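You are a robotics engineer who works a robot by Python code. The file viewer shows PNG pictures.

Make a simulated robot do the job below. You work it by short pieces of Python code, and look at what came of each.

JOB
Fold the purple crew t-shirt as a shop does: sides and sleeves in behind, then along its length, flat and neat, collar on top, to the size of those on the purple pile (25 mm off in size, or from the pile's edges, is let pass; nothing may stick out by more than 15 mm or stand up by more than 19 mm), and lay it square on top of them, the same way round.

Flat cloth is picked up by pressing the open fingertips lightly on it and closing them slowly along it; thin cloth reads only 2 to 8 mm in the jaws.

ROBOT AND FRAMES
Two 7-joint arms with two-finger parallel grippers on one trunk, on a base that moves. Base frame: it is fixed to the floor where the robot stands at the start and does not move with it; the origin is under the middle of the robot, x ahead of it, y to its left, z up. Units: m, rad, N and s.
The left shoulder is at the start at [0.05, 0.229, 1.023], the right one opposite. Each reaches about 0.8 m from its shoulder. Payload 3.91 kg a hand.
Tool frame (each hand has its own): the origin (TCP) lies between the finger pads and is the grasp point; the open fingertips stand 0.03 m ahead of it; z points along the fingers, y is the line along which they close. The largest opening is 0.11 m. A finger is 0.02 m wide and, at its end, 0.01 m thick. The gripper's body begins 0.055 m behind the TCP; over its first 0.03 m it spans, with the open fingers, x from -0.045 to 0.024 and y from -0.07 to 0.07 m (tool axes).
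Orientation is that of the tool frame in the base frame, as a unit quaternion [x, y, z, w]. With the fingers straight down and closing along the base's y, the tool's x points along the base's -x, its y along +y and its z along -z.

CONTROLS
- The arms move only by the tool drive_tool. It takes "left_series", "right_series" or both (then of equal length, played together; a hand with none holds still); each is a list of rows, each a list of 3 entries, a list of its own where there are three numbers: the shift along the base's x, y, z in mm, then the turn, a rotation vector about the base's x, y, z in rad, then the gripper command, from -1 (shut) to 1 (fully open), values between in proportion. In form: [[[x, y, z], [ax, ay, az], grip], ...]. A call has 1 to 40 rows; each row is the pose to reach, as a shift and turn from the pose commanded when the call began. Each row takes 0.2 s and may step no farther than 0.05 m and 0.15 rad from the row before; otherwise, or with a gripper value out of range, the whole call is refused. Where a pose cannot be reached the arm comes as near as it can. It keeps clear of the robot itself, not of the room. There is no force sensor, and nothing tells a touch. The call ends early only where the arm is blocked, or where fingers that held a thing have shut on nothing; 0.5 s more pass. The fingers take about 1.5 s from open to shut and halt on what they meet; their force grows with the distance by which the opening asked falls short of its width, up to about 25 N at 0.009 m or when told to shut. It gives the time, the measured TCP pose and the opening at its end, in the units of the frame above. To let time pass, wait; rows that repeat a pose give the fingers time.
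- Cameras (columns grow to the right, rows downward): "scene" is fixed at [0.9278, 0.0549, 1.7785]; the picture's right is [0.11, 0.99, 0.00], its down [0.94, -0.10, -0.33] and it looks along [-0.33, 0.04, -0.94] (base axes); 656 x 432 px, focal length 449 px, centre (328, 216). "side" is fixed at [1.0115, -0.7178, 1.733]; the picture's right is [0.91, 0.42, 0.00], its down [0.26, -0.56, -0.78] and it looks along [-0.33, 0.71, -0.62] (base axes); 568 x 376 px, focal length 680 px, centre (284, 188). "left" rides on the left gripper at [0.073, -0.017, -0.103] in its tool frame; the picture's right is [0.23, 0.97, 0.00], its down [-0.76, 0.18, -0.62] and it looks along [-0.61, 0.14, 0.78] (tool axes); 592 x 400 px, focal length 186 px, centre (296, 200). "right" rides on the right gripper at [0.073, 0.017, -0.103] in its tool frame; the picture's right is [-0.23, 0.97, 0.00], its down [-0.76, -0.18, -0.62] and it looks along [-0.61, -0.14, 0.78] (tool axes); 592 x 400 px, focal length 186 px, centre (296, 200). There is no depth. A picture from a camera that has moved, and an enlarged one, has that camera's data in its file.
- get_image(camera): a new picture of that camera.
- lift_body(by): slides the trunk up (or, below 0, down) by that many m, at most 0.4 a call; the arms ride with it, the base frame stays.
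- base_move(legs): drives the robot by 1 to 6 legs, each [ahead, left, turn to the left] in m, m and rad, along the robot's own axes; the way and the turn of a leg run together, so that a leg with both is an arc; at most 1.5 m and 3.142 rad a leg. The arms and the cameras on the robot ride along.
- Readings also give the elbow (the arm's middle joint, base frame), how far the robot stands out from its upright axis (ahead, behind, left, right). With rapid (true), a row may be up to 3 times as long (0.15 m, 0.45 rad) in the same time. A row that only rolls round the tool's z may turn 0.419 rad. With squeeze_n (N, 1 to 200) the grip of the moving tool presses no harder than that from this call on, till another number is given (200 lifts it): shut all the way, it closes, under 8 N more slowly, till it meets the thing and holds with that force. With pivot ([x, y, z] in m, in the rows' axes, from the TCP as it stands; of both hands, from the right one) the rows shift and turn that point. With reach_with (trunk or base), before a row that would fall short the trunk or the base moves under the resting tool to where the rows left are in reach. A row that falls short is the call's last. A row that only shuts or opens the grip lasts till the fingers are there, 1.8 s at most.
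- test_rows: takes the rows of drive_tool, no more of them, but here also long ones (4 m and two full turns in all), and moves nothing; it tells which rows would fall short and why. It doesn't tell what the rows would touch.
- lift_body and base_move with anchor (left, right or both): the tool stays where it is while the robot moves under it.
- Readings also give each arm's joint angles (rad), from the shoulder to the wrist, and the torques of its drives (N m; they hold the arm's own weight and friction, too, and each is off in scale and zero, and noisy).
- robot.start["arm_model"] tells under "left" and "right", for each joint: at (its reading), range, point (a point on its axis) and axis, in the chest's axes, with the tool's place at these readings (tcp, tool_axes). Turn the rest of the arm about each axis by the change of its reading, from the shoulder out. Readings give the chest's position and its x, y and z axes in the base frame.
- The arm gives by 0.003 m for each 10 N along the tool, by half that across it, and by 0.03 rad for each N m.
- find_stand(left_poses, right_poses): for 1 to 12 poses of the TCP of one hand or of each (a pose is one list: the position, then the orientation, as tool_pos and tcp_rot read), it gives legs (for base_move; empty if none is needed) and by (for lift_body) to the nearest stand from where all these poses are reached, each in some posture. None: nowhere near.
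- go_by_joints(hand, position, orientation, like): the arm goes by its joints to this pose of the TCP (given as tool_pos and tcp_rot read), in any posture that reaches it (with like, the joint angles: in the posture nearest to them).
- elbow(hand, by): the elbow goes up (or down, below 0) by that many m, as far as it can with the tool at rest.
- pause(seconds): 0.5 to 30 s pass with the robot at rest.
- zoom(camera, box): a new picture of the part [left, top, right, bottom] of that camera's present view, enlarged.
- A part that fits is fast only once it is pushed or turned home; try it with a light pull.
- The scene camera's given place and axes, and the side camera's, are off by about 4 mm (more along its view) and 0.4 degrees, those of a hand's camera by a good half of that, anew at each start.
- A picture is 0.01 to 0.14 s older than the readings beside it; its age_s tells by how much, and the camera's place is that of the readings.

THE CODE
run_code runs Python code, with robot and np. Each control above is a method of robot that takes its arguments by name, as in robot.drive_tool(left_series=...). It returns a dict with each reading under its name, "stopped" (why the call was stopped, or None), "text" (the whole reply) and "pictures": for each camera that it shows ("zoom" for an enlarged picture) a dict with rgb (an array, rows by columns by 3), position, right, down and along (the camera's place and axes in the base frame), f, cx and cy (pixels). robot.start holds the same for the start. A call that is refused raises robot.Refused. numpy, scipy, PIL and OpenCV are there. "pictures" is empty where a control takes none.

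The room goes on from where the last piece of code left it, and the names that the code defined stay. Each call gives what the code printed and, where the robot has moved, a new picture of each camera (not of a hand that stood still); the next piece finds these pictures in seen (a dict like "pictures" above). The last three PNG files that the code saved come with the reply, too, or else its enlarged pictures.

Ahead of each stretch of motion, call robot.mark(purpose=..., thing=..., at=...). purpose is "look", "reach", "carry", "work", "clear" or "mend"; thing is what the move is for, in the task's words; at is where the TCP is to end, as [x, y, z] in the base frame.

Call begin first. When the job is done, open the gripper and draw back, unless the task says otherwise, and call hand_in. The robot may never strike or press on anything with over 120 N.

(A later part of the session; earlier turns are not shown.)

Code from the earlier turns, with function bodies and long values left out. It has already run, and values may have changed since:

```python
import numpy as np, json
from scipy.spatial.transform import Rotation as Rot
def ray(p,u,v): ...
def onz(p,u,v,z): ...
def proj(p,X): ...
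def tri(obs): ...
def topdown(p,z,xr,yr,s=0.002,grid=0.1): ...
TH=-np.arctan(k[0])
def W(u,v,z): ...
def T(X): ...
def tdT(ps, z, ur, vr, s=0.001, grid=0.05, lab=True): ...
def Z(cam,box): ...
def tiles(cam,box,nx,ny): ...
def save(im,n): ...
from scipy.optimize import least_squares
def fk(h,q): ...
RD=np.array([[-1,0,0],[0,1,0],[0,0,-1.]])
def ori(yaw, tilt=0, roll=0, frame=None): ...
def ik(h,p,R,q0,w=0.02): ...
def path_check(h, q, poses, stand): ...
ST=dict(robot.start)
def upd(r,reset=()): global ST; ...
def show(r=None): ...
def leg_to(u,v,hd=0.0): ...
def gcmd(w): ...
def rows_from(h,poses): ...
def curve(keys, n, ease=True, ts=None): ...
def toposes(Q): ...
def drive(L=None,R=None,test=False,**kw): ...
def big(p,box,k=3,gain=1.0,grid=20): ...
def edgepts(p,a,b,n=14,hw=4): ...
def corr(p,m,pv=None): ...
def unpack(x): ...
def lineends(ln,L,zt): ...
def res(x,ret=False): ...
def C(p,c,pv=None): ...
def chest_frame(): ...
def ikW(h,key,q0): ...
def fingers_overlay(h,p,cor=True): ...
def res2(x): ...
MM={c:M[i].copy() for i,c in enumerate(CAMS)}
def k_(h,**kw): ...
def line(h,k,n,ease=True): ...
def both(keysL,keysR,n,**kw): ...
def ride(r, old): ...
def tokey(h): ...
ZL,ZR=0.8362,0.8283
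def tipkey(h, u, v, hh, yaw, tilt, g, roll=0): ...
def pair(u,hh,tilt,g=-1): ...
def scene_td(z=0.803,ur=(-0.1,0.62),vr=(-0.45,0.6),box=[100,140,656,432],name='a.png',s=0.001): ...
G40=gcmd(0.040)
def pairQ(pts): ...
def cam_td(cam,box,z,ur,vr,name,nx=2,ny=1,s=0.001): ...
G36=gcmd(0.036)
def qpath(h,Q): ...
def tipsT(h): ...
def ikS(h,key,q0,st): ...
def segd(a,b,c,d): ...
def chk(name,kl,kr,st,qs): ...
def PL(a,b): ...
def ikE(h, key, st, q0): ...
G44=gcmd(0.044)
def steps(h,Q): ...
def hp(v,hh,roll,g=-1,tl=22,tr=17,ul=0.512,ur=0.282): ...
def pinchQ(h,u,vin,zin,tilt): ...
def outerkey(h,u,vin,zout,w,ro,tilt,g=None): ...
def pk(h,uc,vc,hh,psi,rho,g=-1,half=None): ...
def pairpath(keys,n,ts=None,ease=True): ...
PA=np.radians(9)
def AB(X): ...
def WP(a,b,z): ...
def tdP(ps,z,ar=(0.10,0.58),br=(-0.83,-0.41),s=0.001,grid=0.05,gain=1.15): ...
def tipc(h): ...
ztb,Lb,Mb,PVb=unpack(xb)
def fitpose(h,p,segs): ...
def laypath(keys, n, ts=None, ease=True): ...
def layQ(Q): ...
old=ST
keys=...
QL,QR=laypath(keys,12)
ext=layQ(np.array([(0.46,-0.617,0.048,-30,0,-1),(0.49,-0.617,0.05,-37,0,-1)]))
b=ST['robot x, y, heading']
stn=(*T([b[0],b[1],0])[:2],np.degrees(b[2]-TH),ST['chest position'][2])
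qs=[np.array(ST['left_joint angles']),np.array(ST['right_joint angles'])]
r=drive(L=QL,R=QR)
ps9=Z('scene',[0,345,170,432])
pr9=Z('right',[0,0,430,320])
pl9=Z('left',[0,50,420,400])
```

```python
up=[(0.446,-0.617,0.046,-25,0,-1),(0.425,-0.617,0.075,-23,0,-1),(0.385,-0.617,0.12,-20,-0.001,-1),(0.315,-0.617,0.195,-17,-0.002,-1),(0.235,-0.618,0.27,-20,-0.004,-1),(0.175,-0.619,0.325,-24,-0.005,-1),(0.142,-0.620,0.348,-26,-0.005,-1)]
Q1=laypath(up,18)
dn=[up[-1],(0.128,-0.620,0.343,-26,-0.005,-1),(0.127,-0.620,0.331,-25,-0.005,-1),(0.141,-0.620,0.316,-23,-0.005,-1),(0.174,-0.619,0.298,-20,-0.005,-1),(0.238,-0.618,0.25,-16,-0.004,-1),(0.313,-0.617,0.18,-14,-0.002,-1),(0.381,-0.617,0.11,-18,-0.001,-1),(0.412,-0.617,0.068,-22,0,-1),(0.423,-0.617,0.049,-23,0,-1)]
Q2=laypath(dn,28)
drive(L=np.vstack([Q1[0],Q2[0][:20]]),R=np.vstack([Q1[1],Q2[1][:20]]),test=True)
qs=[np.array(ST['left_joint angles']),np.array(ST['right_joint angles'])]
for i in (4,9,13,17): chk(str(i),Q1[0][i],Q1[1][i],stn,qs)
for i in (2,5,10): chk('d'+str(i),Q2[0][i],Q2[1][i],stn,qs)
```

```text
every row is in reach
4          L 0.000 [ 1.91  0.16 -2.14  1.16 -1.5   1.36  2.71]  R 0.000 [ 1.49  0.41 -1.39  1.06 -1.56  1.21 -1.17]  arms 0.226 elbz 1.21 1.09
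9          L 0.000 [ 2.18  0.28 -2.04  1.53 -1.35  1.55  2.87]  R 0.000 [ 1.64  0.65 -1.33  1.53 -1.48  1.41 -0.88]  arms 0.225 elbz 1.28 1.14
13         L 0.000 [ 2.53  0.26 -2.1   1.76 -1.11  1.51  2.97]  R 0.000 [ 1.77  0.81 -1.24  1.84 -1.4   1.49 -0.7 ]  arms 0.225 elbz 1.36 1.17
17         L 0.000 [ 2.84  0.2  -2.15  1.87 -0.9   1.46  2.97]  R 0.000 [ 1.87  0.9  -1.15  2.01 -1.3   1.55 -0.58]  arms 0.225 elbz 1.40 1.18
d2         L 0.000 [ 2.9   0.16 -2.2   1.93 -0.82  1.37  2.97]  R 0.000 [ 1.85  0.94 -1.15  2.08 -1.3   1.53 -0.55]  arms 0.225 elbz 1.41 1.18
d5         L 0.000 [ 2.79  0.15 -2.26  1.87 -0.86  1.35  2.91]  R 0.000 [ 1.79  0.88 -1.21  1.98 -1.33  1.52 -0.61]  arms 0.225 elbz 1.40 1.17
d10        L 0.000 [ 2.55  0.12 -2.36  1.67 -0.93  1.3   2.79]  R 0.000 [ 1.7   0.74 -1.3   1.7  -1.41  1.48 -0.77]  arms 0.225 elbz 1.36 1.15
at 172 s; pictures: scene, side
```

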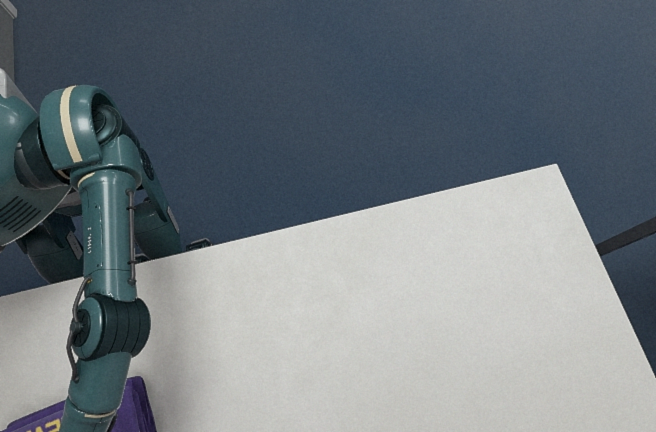

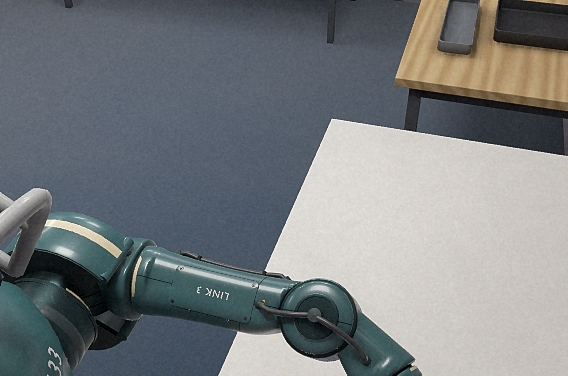

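```python
robot.mark(purpose='mend',thing='folded t-shirt, lay again 23 mm nearer on the pile',at=WP(0.412,-0.743,0.873).tolist())
Q1=laypath(up,16); Q2=laypath(dn[:-2],23)
print(steps('left',np.vstack([Q1[0],Q2[0]])),steps('right',np.vstack([Q1[1],Q2[1]])))
r=drive(L=np.vstack([Q1[0],Q2[0]]),R=np.vstack([Q1[1],Q2[1]])); show(); print('tips',AB(tipc('left')).round(4),AB(tipc('right')).round(4))
pr9=Z('right',[0,0,430,320]); pl9=Z('left',[0,50,420,400]); ps9=Z('scene',[0,345,170,432])
save(np.hstack([tdP(C(pr9,'right'),0.848),tdP(C(pl9,'left'),0.856),tdP(C(ps9,'scene'),0.848)]),'a.png'); save(ps9['rgb'],'b.png')
```

```text
(np.float64(0.032572000913354146), 0.025174698245264655) (np.float64(0.032986230119542166), 0.025174698245264936)
t 180.2 stopped None base [-0.161 -0.574  1.113] hd 0.1
left [ 0.4465 -0.4443  0.9427] cmd [ 0.4472 -0.4448  0.9425] w 0.0078 q [1.916, 0.131, -2.22, 1.129, -1.41, 1.307, 2.679] tq [16.57, 1.55, 4.03, -3.52, -0.36, 0.15, -0.05]
right [ 0.4837 -0.6753  0.935 ] cmd [ 0.4839 -0.6759  0.9353] w 0.0067 q [1.47, 0.386, -1.386, 1.009, -1.557, 1.225, -1.199] tq [19.48, 0.86, 4.13, 1.77, 0.09, -0.31, 0.12]
tips [ 0.3805 -0.5001  0.9154] [ 0.3808 -0.733   0.908 ]
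at 180 s; pictures: scene, right, left, side, a.png, b.png
```

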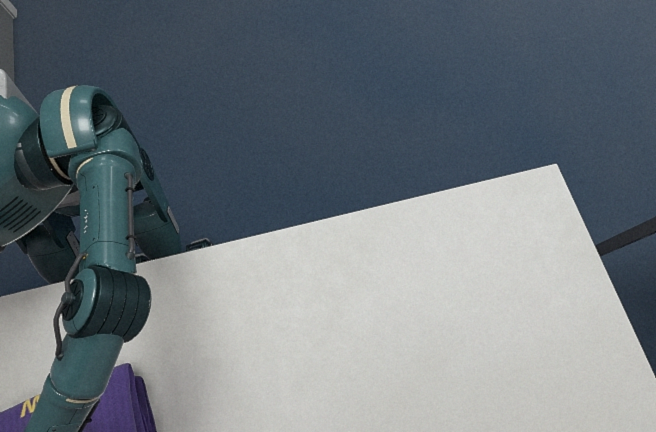

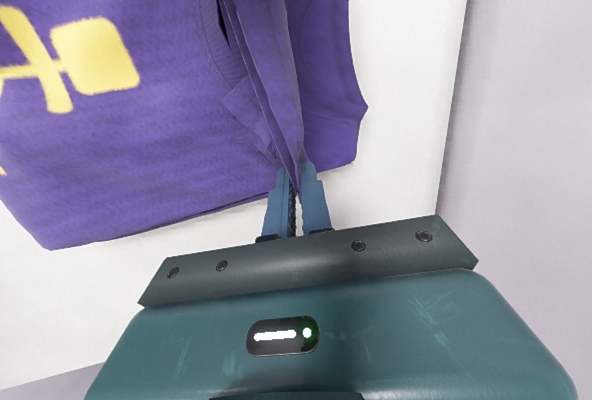

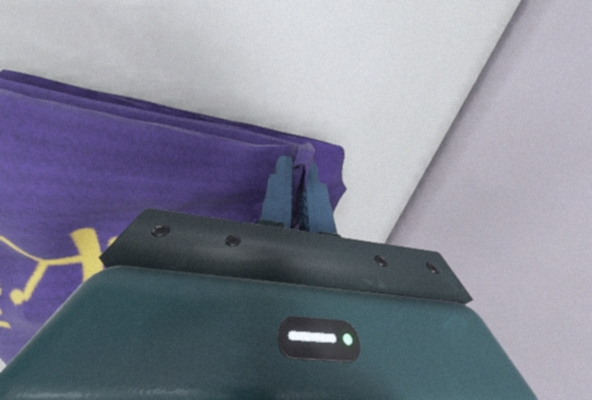

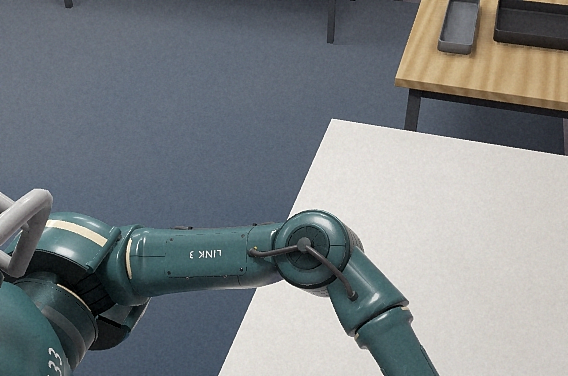

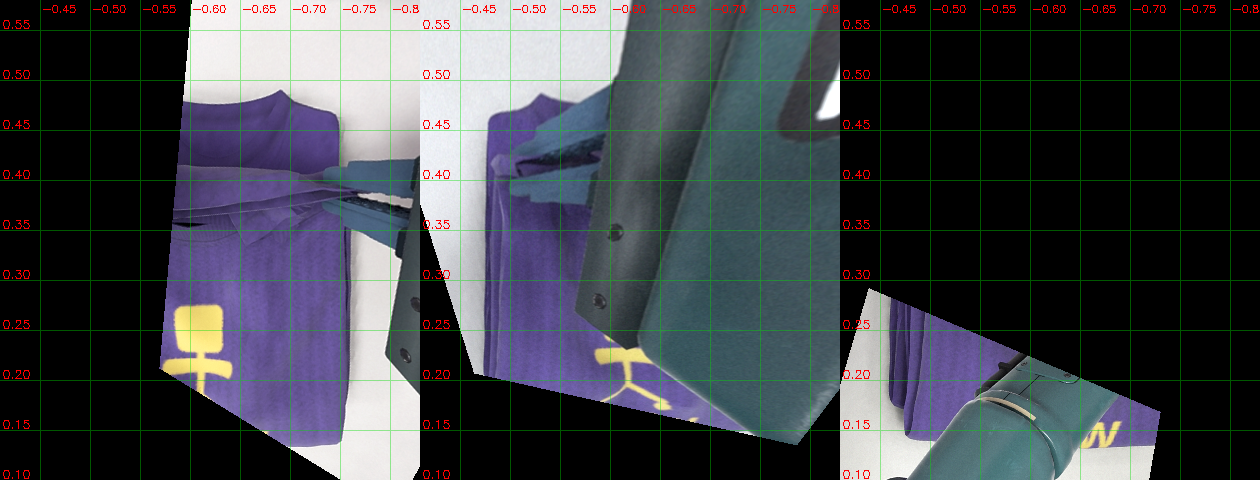

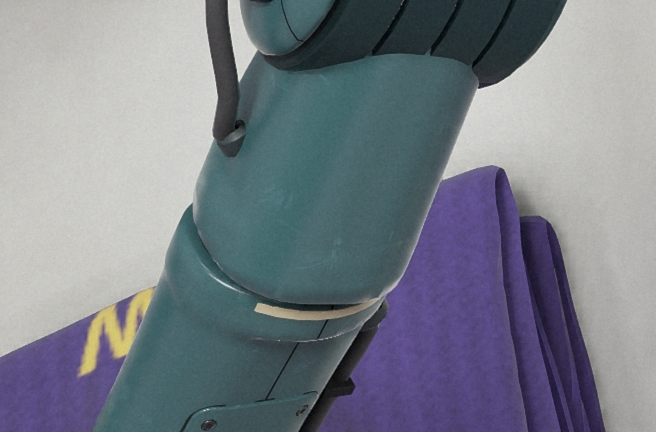

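```python
QL,QR=laypath([dn[-3],(0.408,-0.6175,0.07,-22,0,-1),(0.419,-0.618,0.05,-23,0,-1)],8)
r=drive(L=QL,R=QR); show(); print('tips',AB(tipc('left')).round(4),AB(tipc('right')).round(4))
pr9=Z('right',[0,0,430,320]); pl9=Z('left',[0,50,420,400]); ps9=Z('scene',[0,345,170,432])
save(np.hstack([tdP(C(pr9,'right'),0.848),tdP(C(pl9,'left'),0.856),tdP(C(ps9,'scene'),0.848)]),'a.png'); save(ps9['rgb'],'b.png')
```

```text
t 184.5 stopped None base [-0.161 -0.574  1.115] hd 0.1
left [ 0.4819 -0.4394  0.8834] cmd [ 0.4826 -0.4402  0.8826] w 0.0078 q [1.735, 0.084, -2.208, 0.955, -1.573, 1.21, 2.693] tq [15.72, 0.61, 3.75, -3.38, -0.45, -0.07, -0.01]
right [ 0.5185 -0.6701  0.8752] cmd [ 0.5193 -0.6713  0.8744] w 0.0067 q [1.372, 0.276, -1.386, 0.784, -1.585, 1.052, -1.367] tq [19.25, 1.0, 2.85, 1.8, -0.02, -0.41, 0.13]
tips [ 0.4185 -0.5008  0.857 ] [ 0.4184 -0.7333  0.8491]
at 185 s; pictures: scene, right, left, side, a.png, b.png
```

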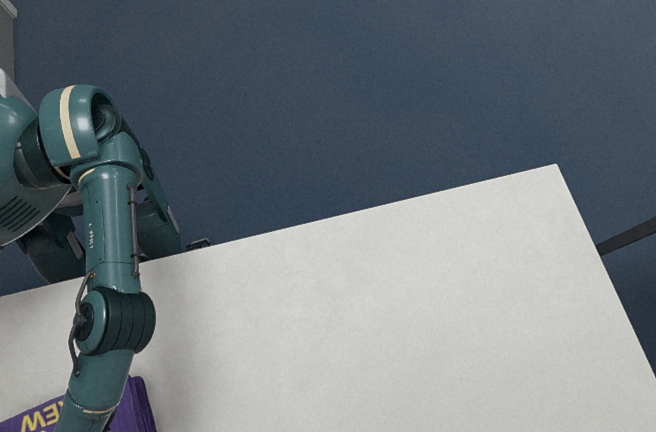

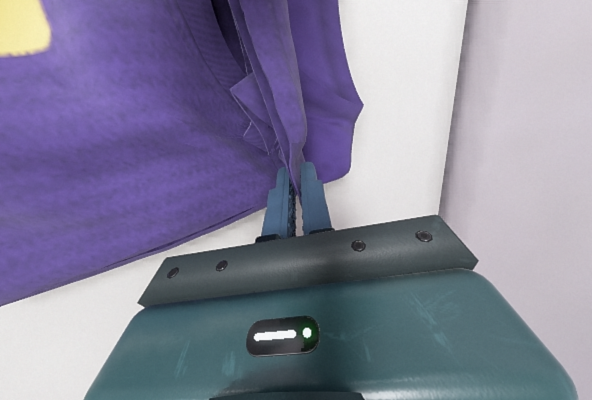

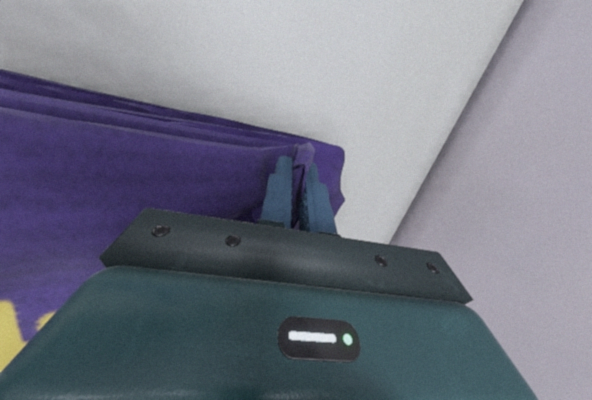

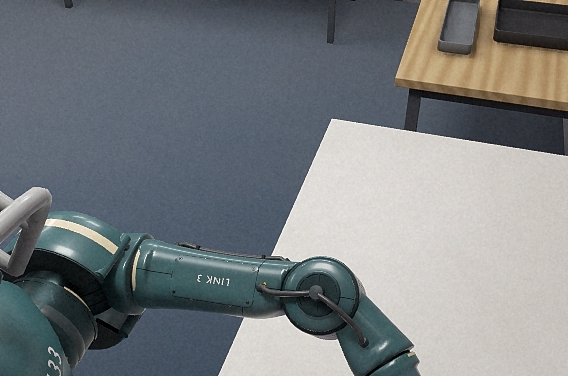

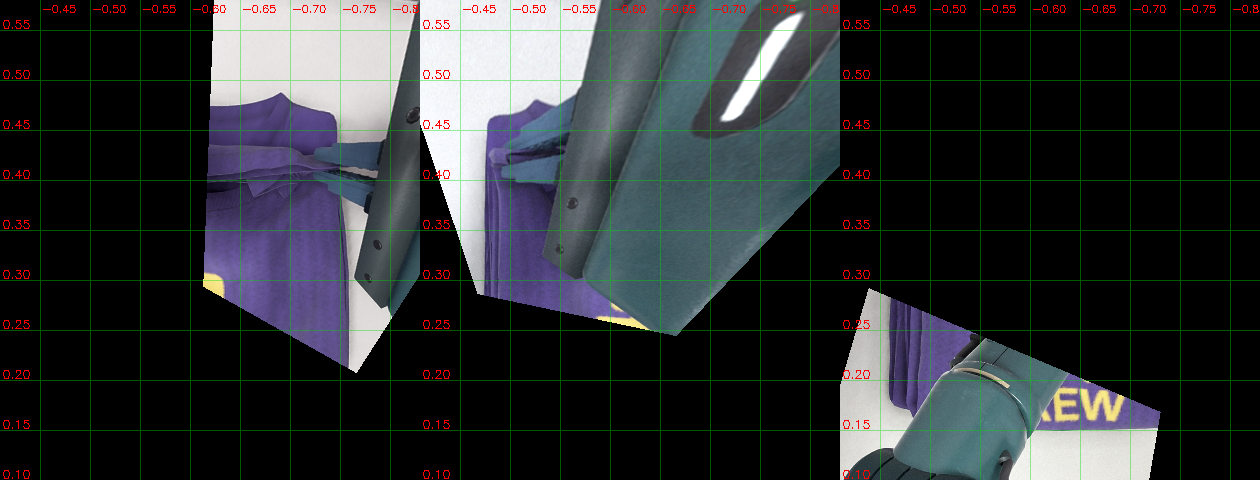

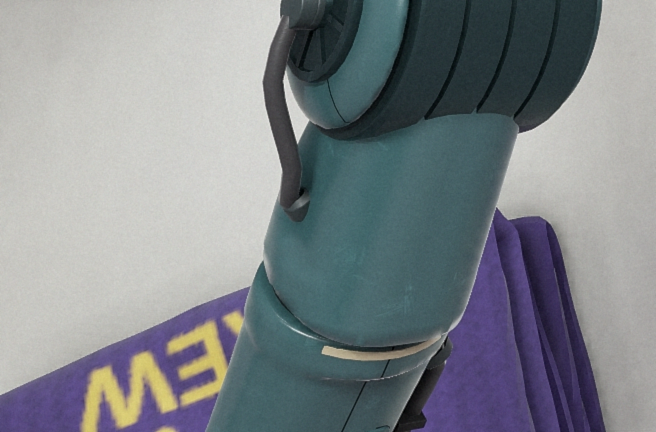

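```python
G30=gcmd(0.03)
rows=[(0.422,0.05,-23,-1),(0.425,0.05,-23,-1),(0.429,0.052,-23,gcmd(0.016)),(0.433,0.054,-24,gcmd(0.024)),(0.437,0.056,-25,G30),(0.445,0.056,-26.5,G30),(0.455,0.056,-28,G30),(0.466,0.056,-30.5,G30),(0.477,0.056,-33,G30),(0.486,0.058,-35,G30),(0.491,0.066,-36,G30),(0.492,0.085,-36,G30),(0.485,0.115,-34,G36),(0.47,0.148,-30,G40),(0.45,0.178,-26,G44),(0.428,0.20,-22,G44),(0.41,0.212,-19,G44),(0.40,0.216,-18,G44)]
QL,QR=layQ(np.array([(a,-0.618,h,rho,0,g) for a,h,rho,g in rows]))
t=drive(L=QL,R=QR,test=True)
if 'every row' in t['text']:
    robot.mark(purpose='clear',thing='folded t-shirt on the pile',at=WP(0.39,-0.744,1.04).tolist())
    r=drive(L=QL,R=QR); show()
    pr10=Z('right',[130,0,420,215]); pl10=Z('left',[110,70,400,260]); ps10=Z('scene',[0,345,170,432])
```

```text
every row is in reach
t 191.0 stopped None base [-0.161 -0.574  1.114] hd 0.1
left [ 0.4657 -0.442   1.0496] cmd [ 0.4661 -0.4428  1.0495] w 0.0441 q [1.953, 0.122, -1.976, 0.918, -1.491, 1.567, 2.489] tq [16.71, 1.28, 4.31, -2.71, -0.37, 0.1, -0.03]
right [ 0.5024 -0.6735  1.0414] cmd [ 0.5028 -0.6739  1.0413] w 0.0438 q [1.653, 0.272, -1.333, 0.778, -1.494, 1.403, -1.272] tq [20.04, 0.21, 3.36, 1.3, 0.36, -0.22, 0.06]
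at 191 s; pictures: scene, right, left, side, 279_zoom.png, 280_zoom.png, 281_zoom.png
```

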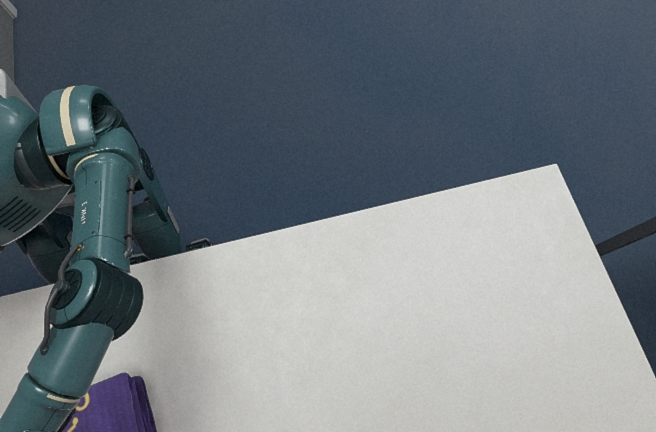

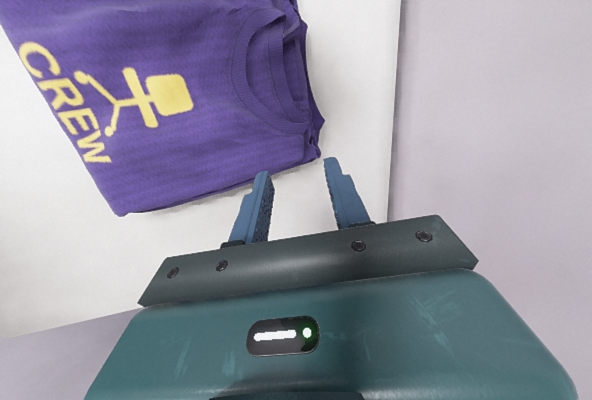

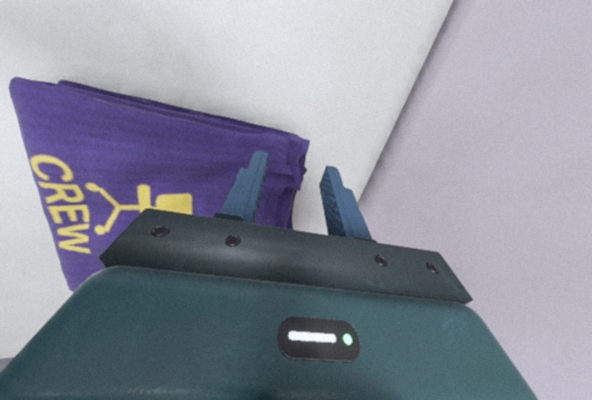

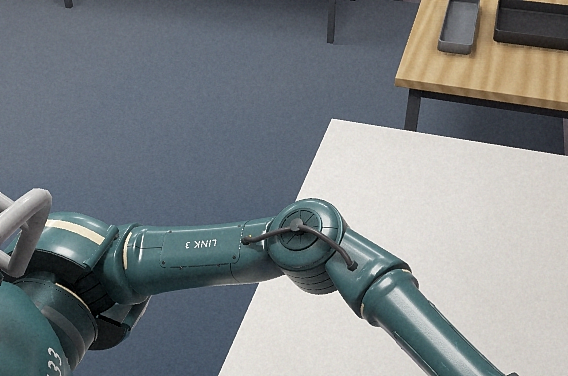

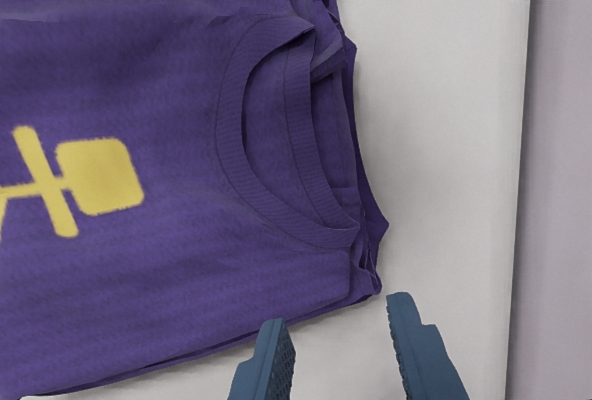

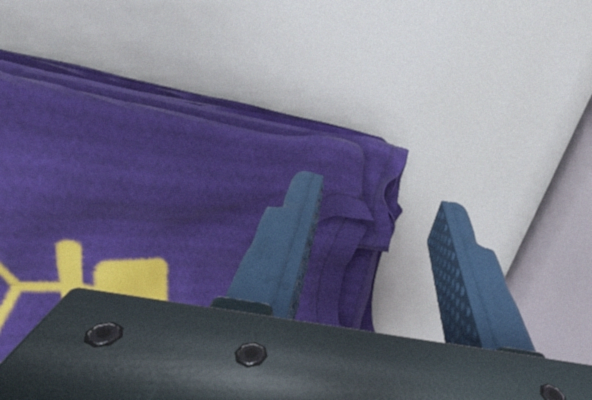

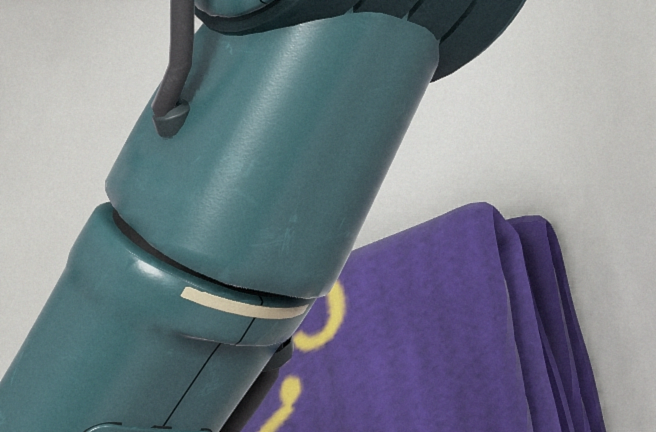

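```python
S15={c:dict(p) for c,p in seen.items()}
pvl=fitpose('left',S15['left'],[('far',(450,8),(363,195))]); pvr=fitpose('right',S15['right'],[('far',(400,8),(389,215)),('right',(8,337),(130,308))][:1])
R15=tiles('right',[0,0,345,225],2,2); L15=tiles('left',[0,65,330,295],2,2)
a=tdP([C(p,'right') for p in R15],0.848,s=0.0008); b=tdP([C(p,'left') for p in L15],0.854,s=0.0008); c=tdP(C(ps10,'scene'),0.848,s=0.0008)
save(np.hstack([a,b,c]),'a.png')
zr1=Z('right',[215,0,345,88]); zr2=Z('right',[225,90,345,175]); zl1=Z('left',[225,115,335,215])
save(np.clip(np.vstack([np.hstack([zr1['rgb'],zl1['rgb']]),np.hstack([zr2['rgb'],np.zeros_like(zr2['rgb'])])])*1.35,0,255).astype(np.uint8),'b.png')
```

```text
left [12] cost 3.2 [-3.  -0.3 -3.2] [ 0.46  0.74 -0.59] tip true [ 0.3953 -0.4992  1.0182] told [ 0.3999 -0.5007  1.0224]
right [12] cost 2.4 [-2.3 -0.3 -1.8] [ 0.32  0.32 -0.63] tip true [ 0.3967 -0.733   1.0123] told [ 0.3998 -0.7341  1.0145]
at 191 s; pictures: a.png, b.png
```

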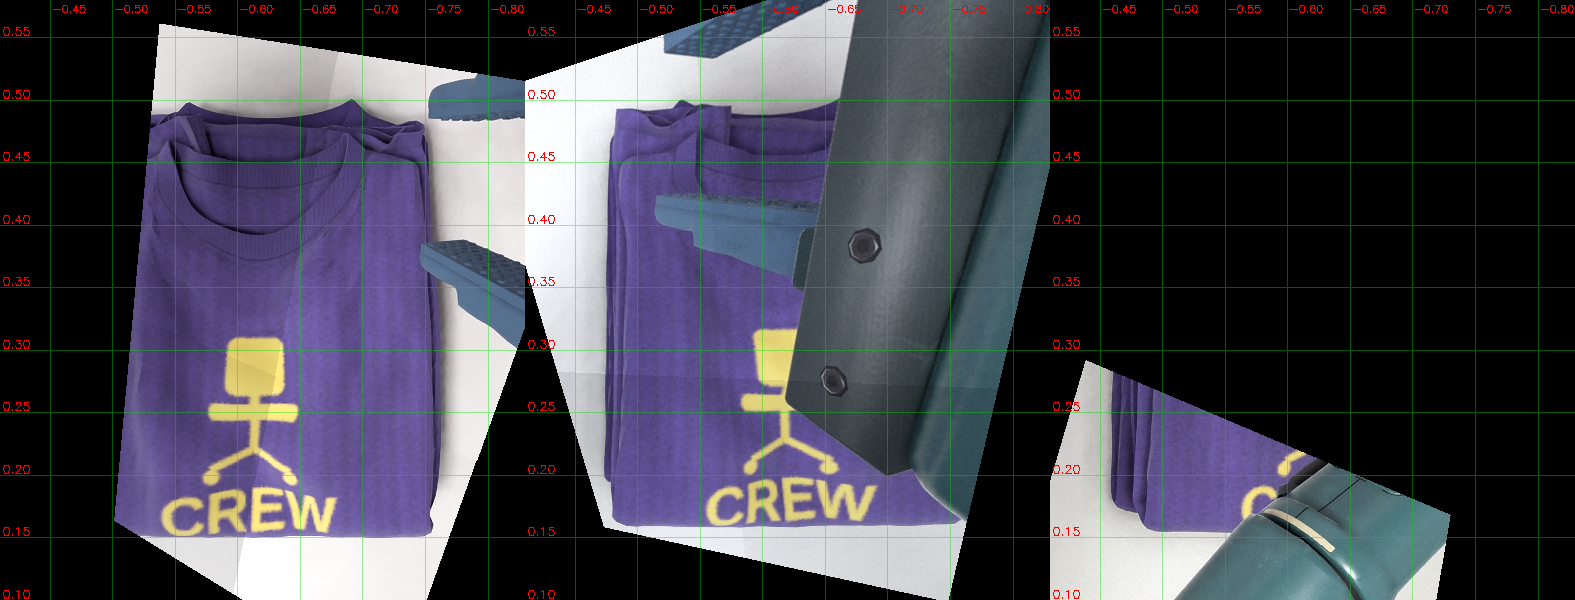

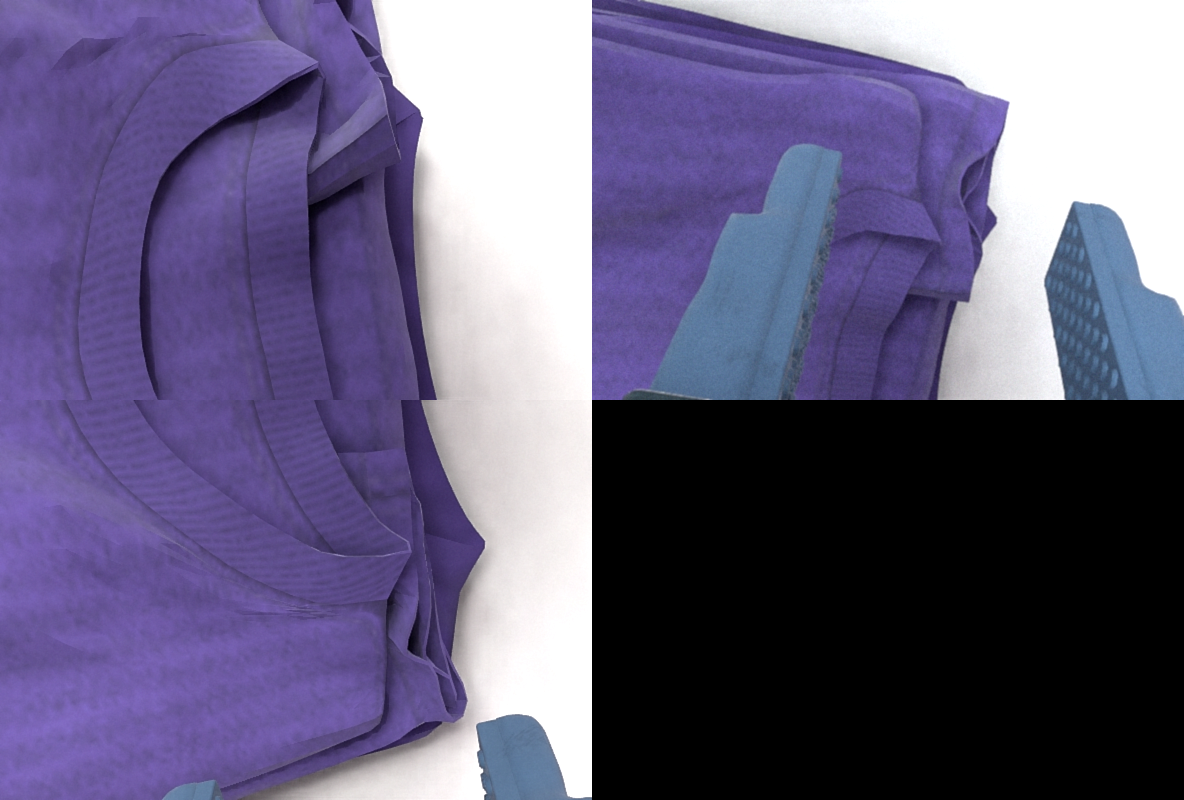

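```python
zR=Z('right',[10,0,345,225]); zL=Z('left',[0,70,320,286])
save(big(zR,[0,0,592,400],2,1.25,20),'a.png'); save(big(zL,[0,0,592,400],2,1.35,20),'b.png')
```

```text
at 191 s; pictures: a.png, b.png
```

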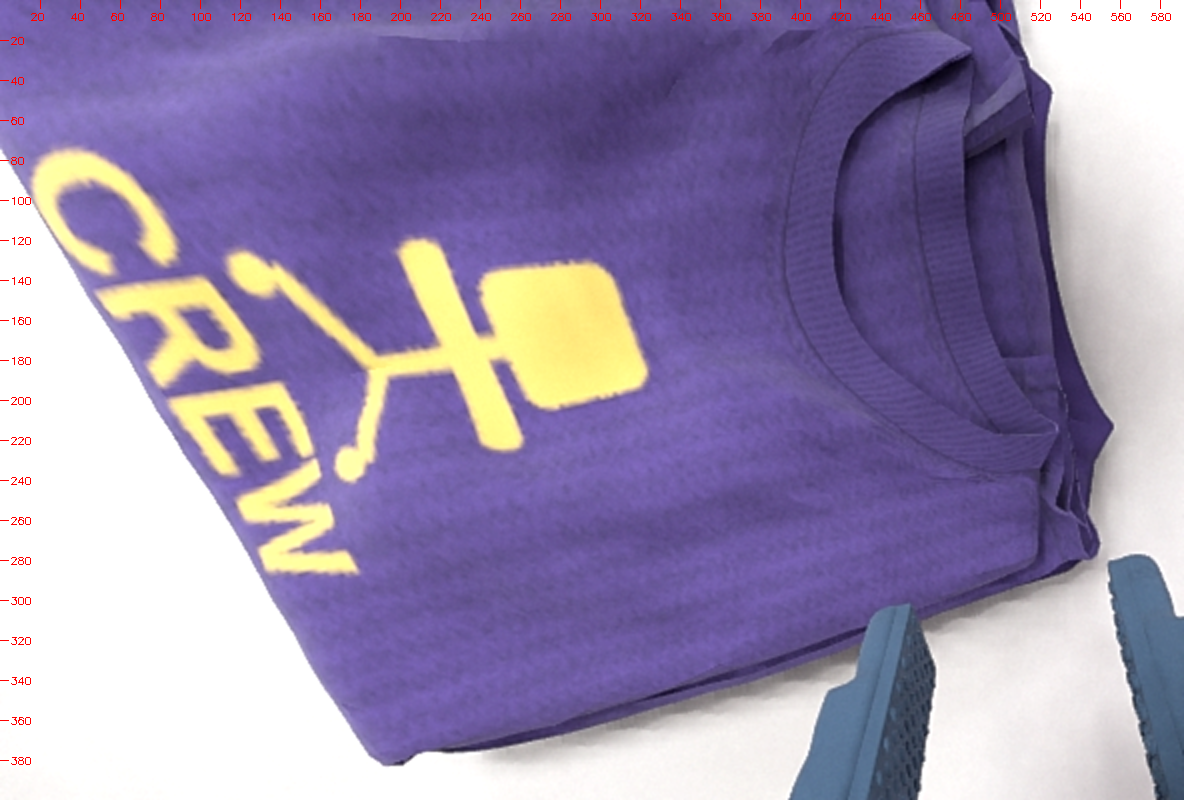

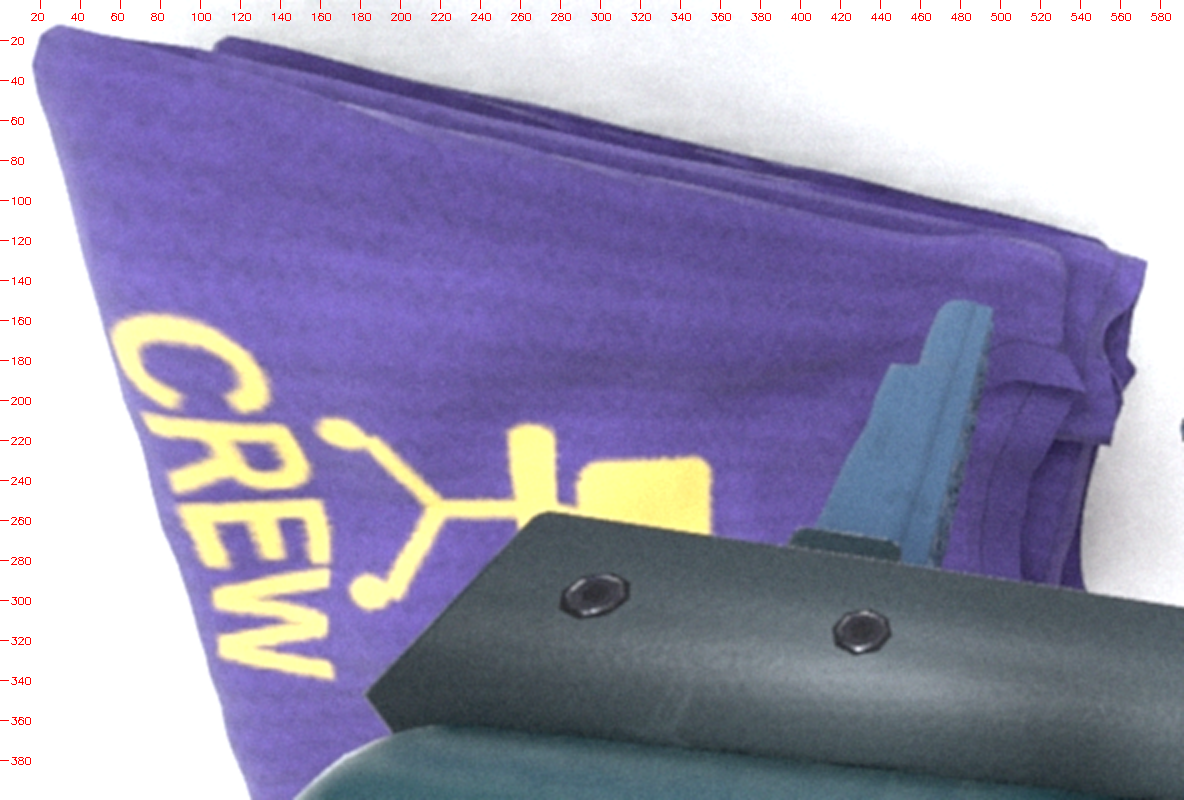

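```python
FT=[('wheelL',(125,135),(170,216)),('wheelR',(175,233),(185,296)),('fork',(188,182),(220,254)),('seatL',(209,120),(265,212)),('headTL',(301,133),(353,231)),('headBL',(241,138),(290,233)),
('W tip',(179,286),(167,339)),('W base',(135,287),(110,334)),('C end',(57,134),(89,201)),('C end2',(86,131),(130,205)),('R base',(82,194),(90,245)),('E base',(116,238),(100,284)),
('collar tip L',(485,26),(542,195)),('collar seam L',(470,14),(531,174)),('flap corner',(516,62),(556,221)),('pile tip L',(526,46),(567,184)),('back collar seam',(458,51),(515,192))]
def stereo(pl,pr,FT,ret=False):
    return [(n,)+tri([(pr,*a),(pl,*b)]) for n,a,b in FT]
obsL=edgepts(S15['left'],(450,8),(363,195),12,5); obsR=edgepts(S15['right'],(400,8),(389,215),12,5)
def fS(x):
    pl=C(zL,'left',x[:6]); pr=C(zR,'right',x[6:]); r=[np.concatenate([np.concatenate([proj(pr,X)-a,proj(pl,X)-b]) for (n,X,e),(_,a,b) in zip(stereo(pl,pr,FT),FT)])/1.2]
    for h,e,pv in (('left',obsL,x[:6]),('right',obsR,x[6:])):
        q=corr(S15[h],MM[h],pv); A,B=lineends('far',Lb,ztb); n=np.cross(A-q['position'],B-q['position']); l=np.array([n@q['right'],n@q['down'],n@q['along']]); l/=np.hypot(l[0],l[1])
        r.append((l[0]*(e[:,0]-q['cx'])+l[1]*(e[:,1]-q['cy'])+l[2]*q['f'])/1.0); r.append(pv[:3]/0.003); r.append(pv[3:]/np.radians(0.4))
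    return np.concatenate(r)
sS=least_squares(fS,np.zeros(12),loss='soft_l1',x_scale=0.005); print(sS.cost,(sS.x[[0,1,2,6,7,8]]*1000).round(1),np.degrees(sS.x[[3,4,5,9,10,11]]).round(2))
for n,X,e in stereo(C(zL,'left',sS.x[:6]),C(zR,'right',sS.x[6:]),FT): print('%-16s'%n,AB(X).round(4),e)
```

```text
17.265066585826855 [-3.8 -1.2 -2.8 -0.6  0.7 -0.4] [ 0.27  0.65 -0.68  0.34  0.58 -0.44]
wheelL           [ 0.2055 -0.5795  0.8671] [array([-0.3,  0.1]), array([ 0.5, -0.1])]
wheelR           [ 0.2037 -0.6406  0.8651] [array([ 0.5, -0.1]), array([-0.5,  0.1])]
fork             [ 0.2241 -0.6098  0.8596] [array([ 0.5, -0. ]), array([-0.5,  0.1])]
seatL            [ 0.253  -0.576   0.8591] [array([-0.8,  0.2]), array([ 1. , -0.1])]
headTL           [ 0.3068 -0.5907  0.8523] [array([ 0.3, -0. ]), array([-0.3, -0. ])]
headBL           [ 0.2679 -0.5905  0.8615] [array([-1.5,  0.4]), array([ 1.6, -0.2])]
W tip            [ 0.19   -0.6752  0.8666] [array([ 0.8, -0.2]), array([-0.8,  0.2])]
W base           [ 0.1625 -0.6689  0.8653] [array([-0.5,  0.2]), array([ 0.7, -0.2])]
C end            [ 0.1705 -0.5727  0.8664] [array([-0.1,  0.1]), array([ 0.2, -0.1])]
C end2           [ 0.187  -0.5739  0.8667] [array([ 1.5, -0. ]), array([-1.6,  0.1])]
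R base           [ 0.1611 -0.6048  0.8597] [array([ 0.9, -0. ]), array([-1. ,  0.1])]
E base           [ 0.1611 -0.634   0.8569] [array([-3. ,  0.6]), array([ 3.8, -0.8])]
collar tip L     [ 0.464  -0.5449  0.8547] [array([ 0.6, -0.3]), array([-0.6, -0.1])]
collar seam L    [ 0.4568 -0.529   0.8399] [array([-1.3,  0.9]), array([1.2, 0. ])]
flap corner      [ 0.4842 -0.5702  0.8539] [array([ 1.2, -0.6]), array([-1. , -0.1])]
pile tip L       [ 0.5122 -0.541   0.8089] [array([-0.3,  0.3]), array([ 0.3, -0. ])]
back collar seam [ 0.4431 -0.5491  0.8364] [array([ 0.7, -0.3]), array([-0.7, -0.1])]
at 191 s; pictures: none, as the robot has not moved
```

```python
def pk2(h,a,b,z,lean,g,side=0):
    R=Rot.from_euler('z',PA).as_matrix()@ori(-180,lean,side,frame=0)
    ro,nt,yaw=Rot.from_matrix(R@RD.T).as_euler('XYZ',degrees=True); y0=-171; yaw=y0+(yaw-y0+180)%360-180
    return tipkey(h,*PL(a,b),z-((ZL if h=='left' else ZR)-0.03),yaw,-nt,g,ro)
G16=gcmd(0.016); BL,BRr=-0.511,-0.724
QL,QR=both([pk2('left',0.42,BL,0.915,20,G16)],[pk2('right',0.42,BRr,0.907,24,G16)],15)
print(steps('left',QL),steps('right',QR))
ext=both([pk2('left',0.455,BL,0.84,20,G16)],[pk2('right',0.455,BRr,0.832,24,G16)],1)
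t=drive(L=np.vstack([QL,ext[0]]),R=np.vstack([QR,ext[1]]),test=True)
qs=[np.array([1.7,0.1,-2.0,0.8,-1.5,1.1,0.8]),np.array([1.4,0.2,-1.4,0.7,-1.5,1.0,0.2])]
chk('hover',QL[-1],QR[-1],stn,qs); chk('end',ext[0][0],ext[1][0],stn,qs)
```

```text
(np.float64(0.008626614026240246), 0.1274645065484161) (np.float64(0.00879583696522014), 0.12732847668508837)
every row is in reach
hover      L 0.000 [ 1.81  0.29 -2.01  1.09 -1.48  1.15  0.96]  R 0.000 [ 1.58  0.19 -1.61  0.89 -1.77  1.19  0.59]  arms 0.213 elbz 1.18 1.12
end        L 0.000 [ 1.62  0.17 -2.01  0.78 -1.48  1.05  0.81]  R 0.000 [ 1.43 -0.07 -1.58  0.35 -1.74  1.04  0.31]  arms 0.213 elbz 1.12 1.07
at 191 s; pictures: scene, side
```

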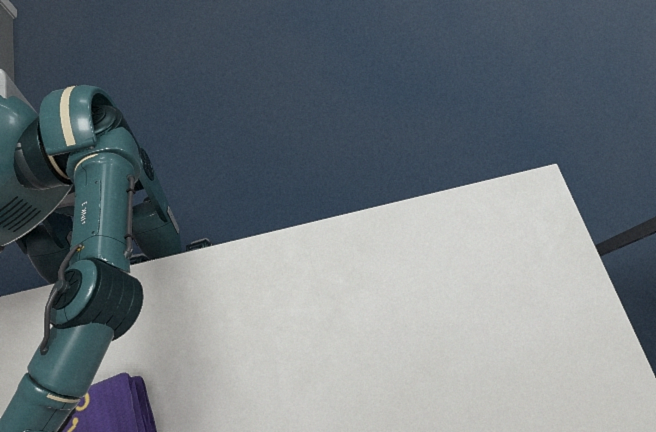

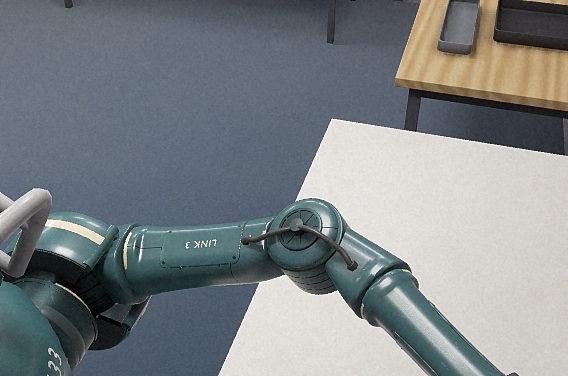

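```python
robot.mark(purpose='reach',thing='folded t-shirt, shoulders, to smooth it flat',at=WP(0.41,BRr,0.862).tolist())
r=drive(L=QL,R=QR); show()
S16={c:dict(p) for c,p in seen.items()}
zR6=Z('right',[30,60,400,300]); zL6=Z('left',[200,60,570,300])
```

```text
t 194.4 stopped None base [-0.161 -0.574  1.114] hd 0.1
left [ 0.4844 -0.4404  0.943 ] cmd [ 0.4846 -0.4406  0.9432] w 0.0171 q [1.756, 0.309, -1.904, 1.084, -1.567, 1.199, 0.955] tq [16.24, 0.62, 5.65, -1.86, -0.25, -0.31, -0.08]
right [ 0.5161 -0.6512  0.9346] cmd [ 0.516  -0.6513  0.9344] w 0.0177 q [1.546, 0.188, -1.539, 0.883, -1.833, 1.218, 0.578] tq [18.67, -0.22, 3.63, 0.51, -0.13, -0.17, 0.08]
at 194 s; pictures: scene, right, left, side, 299_zoom.png, 300_zoom.png
```

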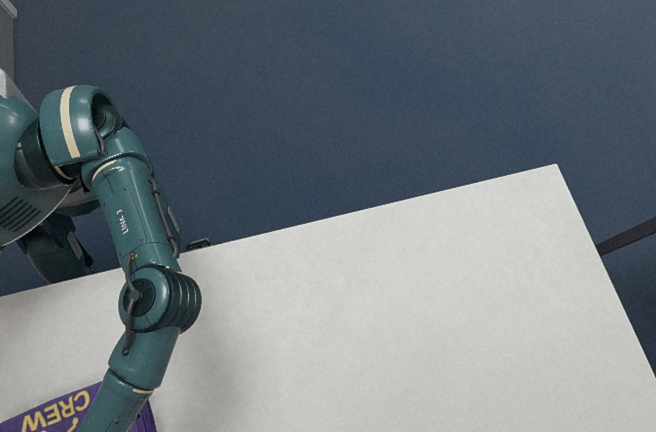

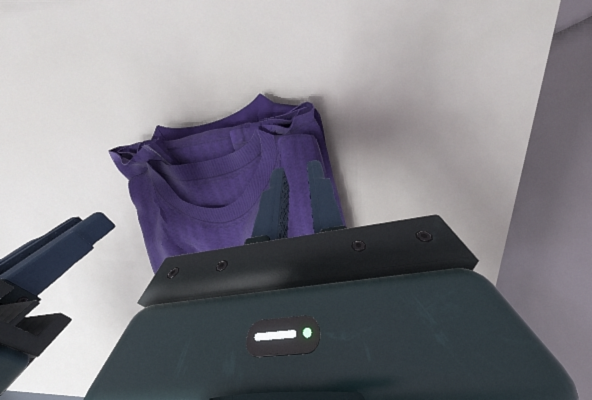

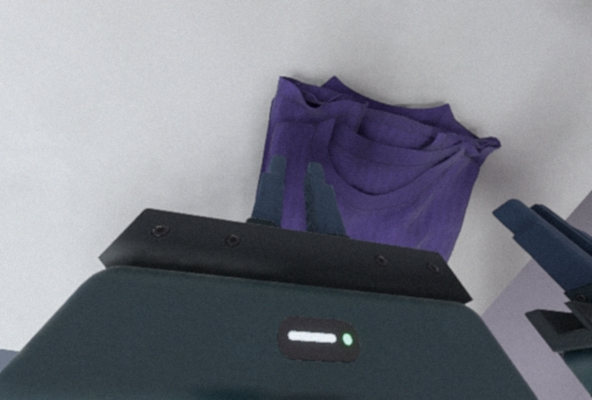

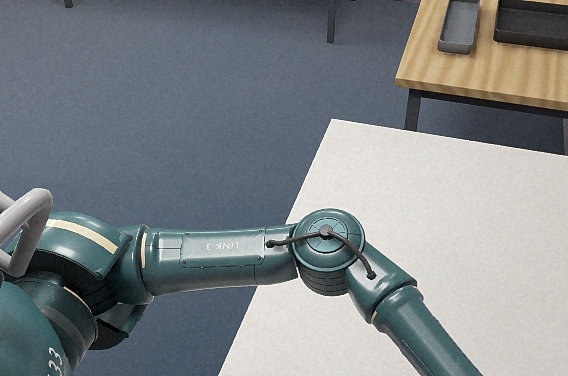

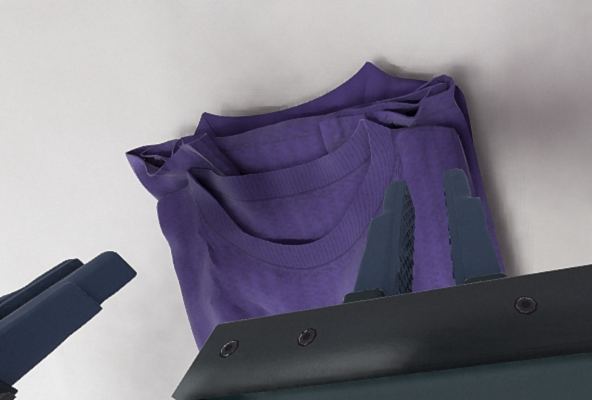

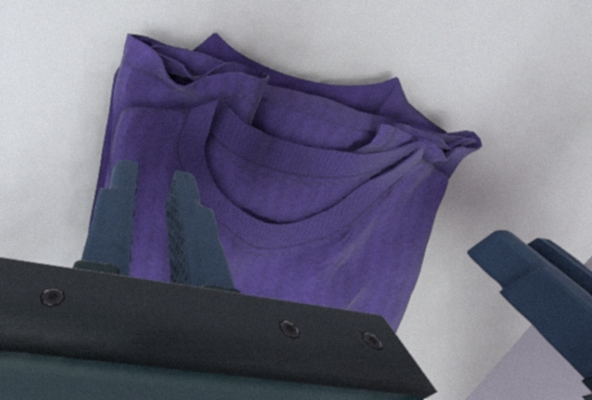

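```python
FT6=[('hem L',(126,153),(128,35)),('hem R',(450,78),(479,139)),('collar L',(189,170),(220,100)),('collar R',(363,119),(424,149)),('pile tip L',(205,113),(215,33)),('pile tip R',(369,62),(397,77)),('sh L',(159,201),(124,111)),('sh R',(456,130),(450,174)),('flap L',(207,133),(269,77)),('flap R',(319,119),(384,125))]
def solveS(zl_,zr_,FT,fix={}):
    def f(x):
        pl=C(zl_,'left',x[:6]); pr=C(zr_,'right',x[6:]); r=[]
        for (n,X,e),(_,a,b) in zip(stereo(pl,pr,FT),FT):
            r.append(np.r_[proj(pr,X)-a,proj(pl,X)-b]/1.5)
            if n in fix: r.append((AB(X)-fix[n])/0.002)
        for pv in (x[:6],x[6:]): r+= [pv[:3]/0.003,pv[3:]/np.radians(0.4)]
        return np.concatenate(r)
    s=least_squares(f,np.zeros(12),loss='soft_l1',x_scale=0.005); print('cost %.1f'%s.cost,(s.x[[0,1,2,6,7,8]]*1000).round(1))
    for n,X,e in stereo(C(zl_,'left',s.x[:6]),C(zr_,'right',s.x[6:]),FT): print('%-12s'%n,AB(X).round(4),np.abs(e).max())
    return s.x
x6=solveS(zL6,zR6,FT6)
save(np.hstack([tdP(C(zL6,'left'),0.848,ar=(0.33,0.55),s=0.0006),tdP(C(zR6,'right'),0.84,ar=(0.33,0.55),s=0.0006)]),'a.png')
```

```text
cost 11.9 [-1.1 -0.3 -1.8  1.1  0.3  1.8]
hem L        [ 0.4963 -0.4829  0.8386] 0.6
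hem R        [ 0.4864 -0.7457  0.8473] 0.1
collar L     [ 0.4698 -0.5465  0.8557] 0.8
collar R     [ 0.4702 -0.687   0.867 ] 2.5
pile tip L   [ 0.5169 -0.5419  0.8138] 1.1
pile tip R   [ 0.5198 -0.6889  0.8155] 1.2
sh L         [ 0.4535 -0.4878  0.8334] 1.5
sh R         [ 0.4566 -0.7434  0.8417] 3.8
flap L       [ 0.4895 -0.5727  0.8576] 0.7
flap R       [ 0.4786 -0.6567  0.8616] 1.3
at 194 s; pictures: a.png
```

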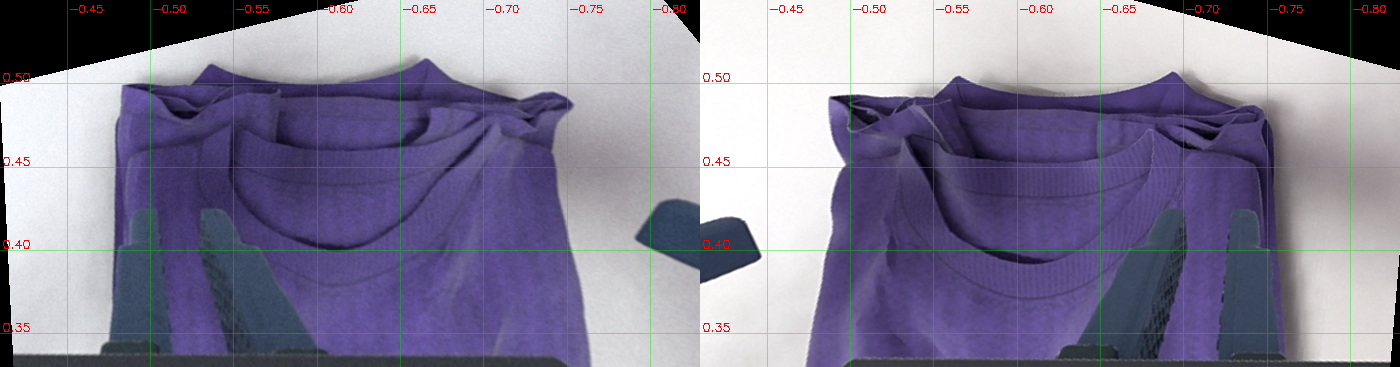

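```python
BL,BRr=-0.512,-0.722
robot.mark(purpose='reach',thing='folded t-shirt, shoulders, to smooth it flat',at=WP(0.415,BRr,0.857).tolist())
QL,QR=both([pk2('left',0.427,BL,0.837,21,G16)],[pk2('right',0.427,BRr,0.83,25,G16)],7)
r=drive(L=QL,R=QR); show(); print('tips',AB(tipc('left')).round(4),AB(tipc('right')).round(4))
zR7=Z('right',[180,90,400,235]); zL7=Z('left',[200,90,420,235]); ps11=Z('scene',[0,345,170,432])
```

```text
t 196.6 stopped None base [-0.161 -0.574  1.114] hd 0.1
left [ 0.4906 -0.4404  0.8663] cmd [ 0.4912 -0.4406  0.865 ] w 0.0142 q [1.634, 0.269, -1.97, 1.025, -1.627, 1.054, 0.988] tq [15.39, 0.66, 4.42, -1.44, -0.25, -0.1, -0.04]
right [ 0.5213 -0.6474  0.8587] cmd [ 0.5222 -0.6483  0.8572] w 0.0157 q [1.424, 0.14, -1.578, 0.787, -1.885, 1.073, 0.565] tq [18.34, 0.96, 2.87, 1.11, -0.32, -0.08, 0.14]
tips [ 0.4264 -0.5118  0.8383] [ 0.4262 -0.7209  0.8315]
at 197 s; pictures: scene, right, left, side, 303_zoom.png, 304_zoom.png, 305_zoom.png
```

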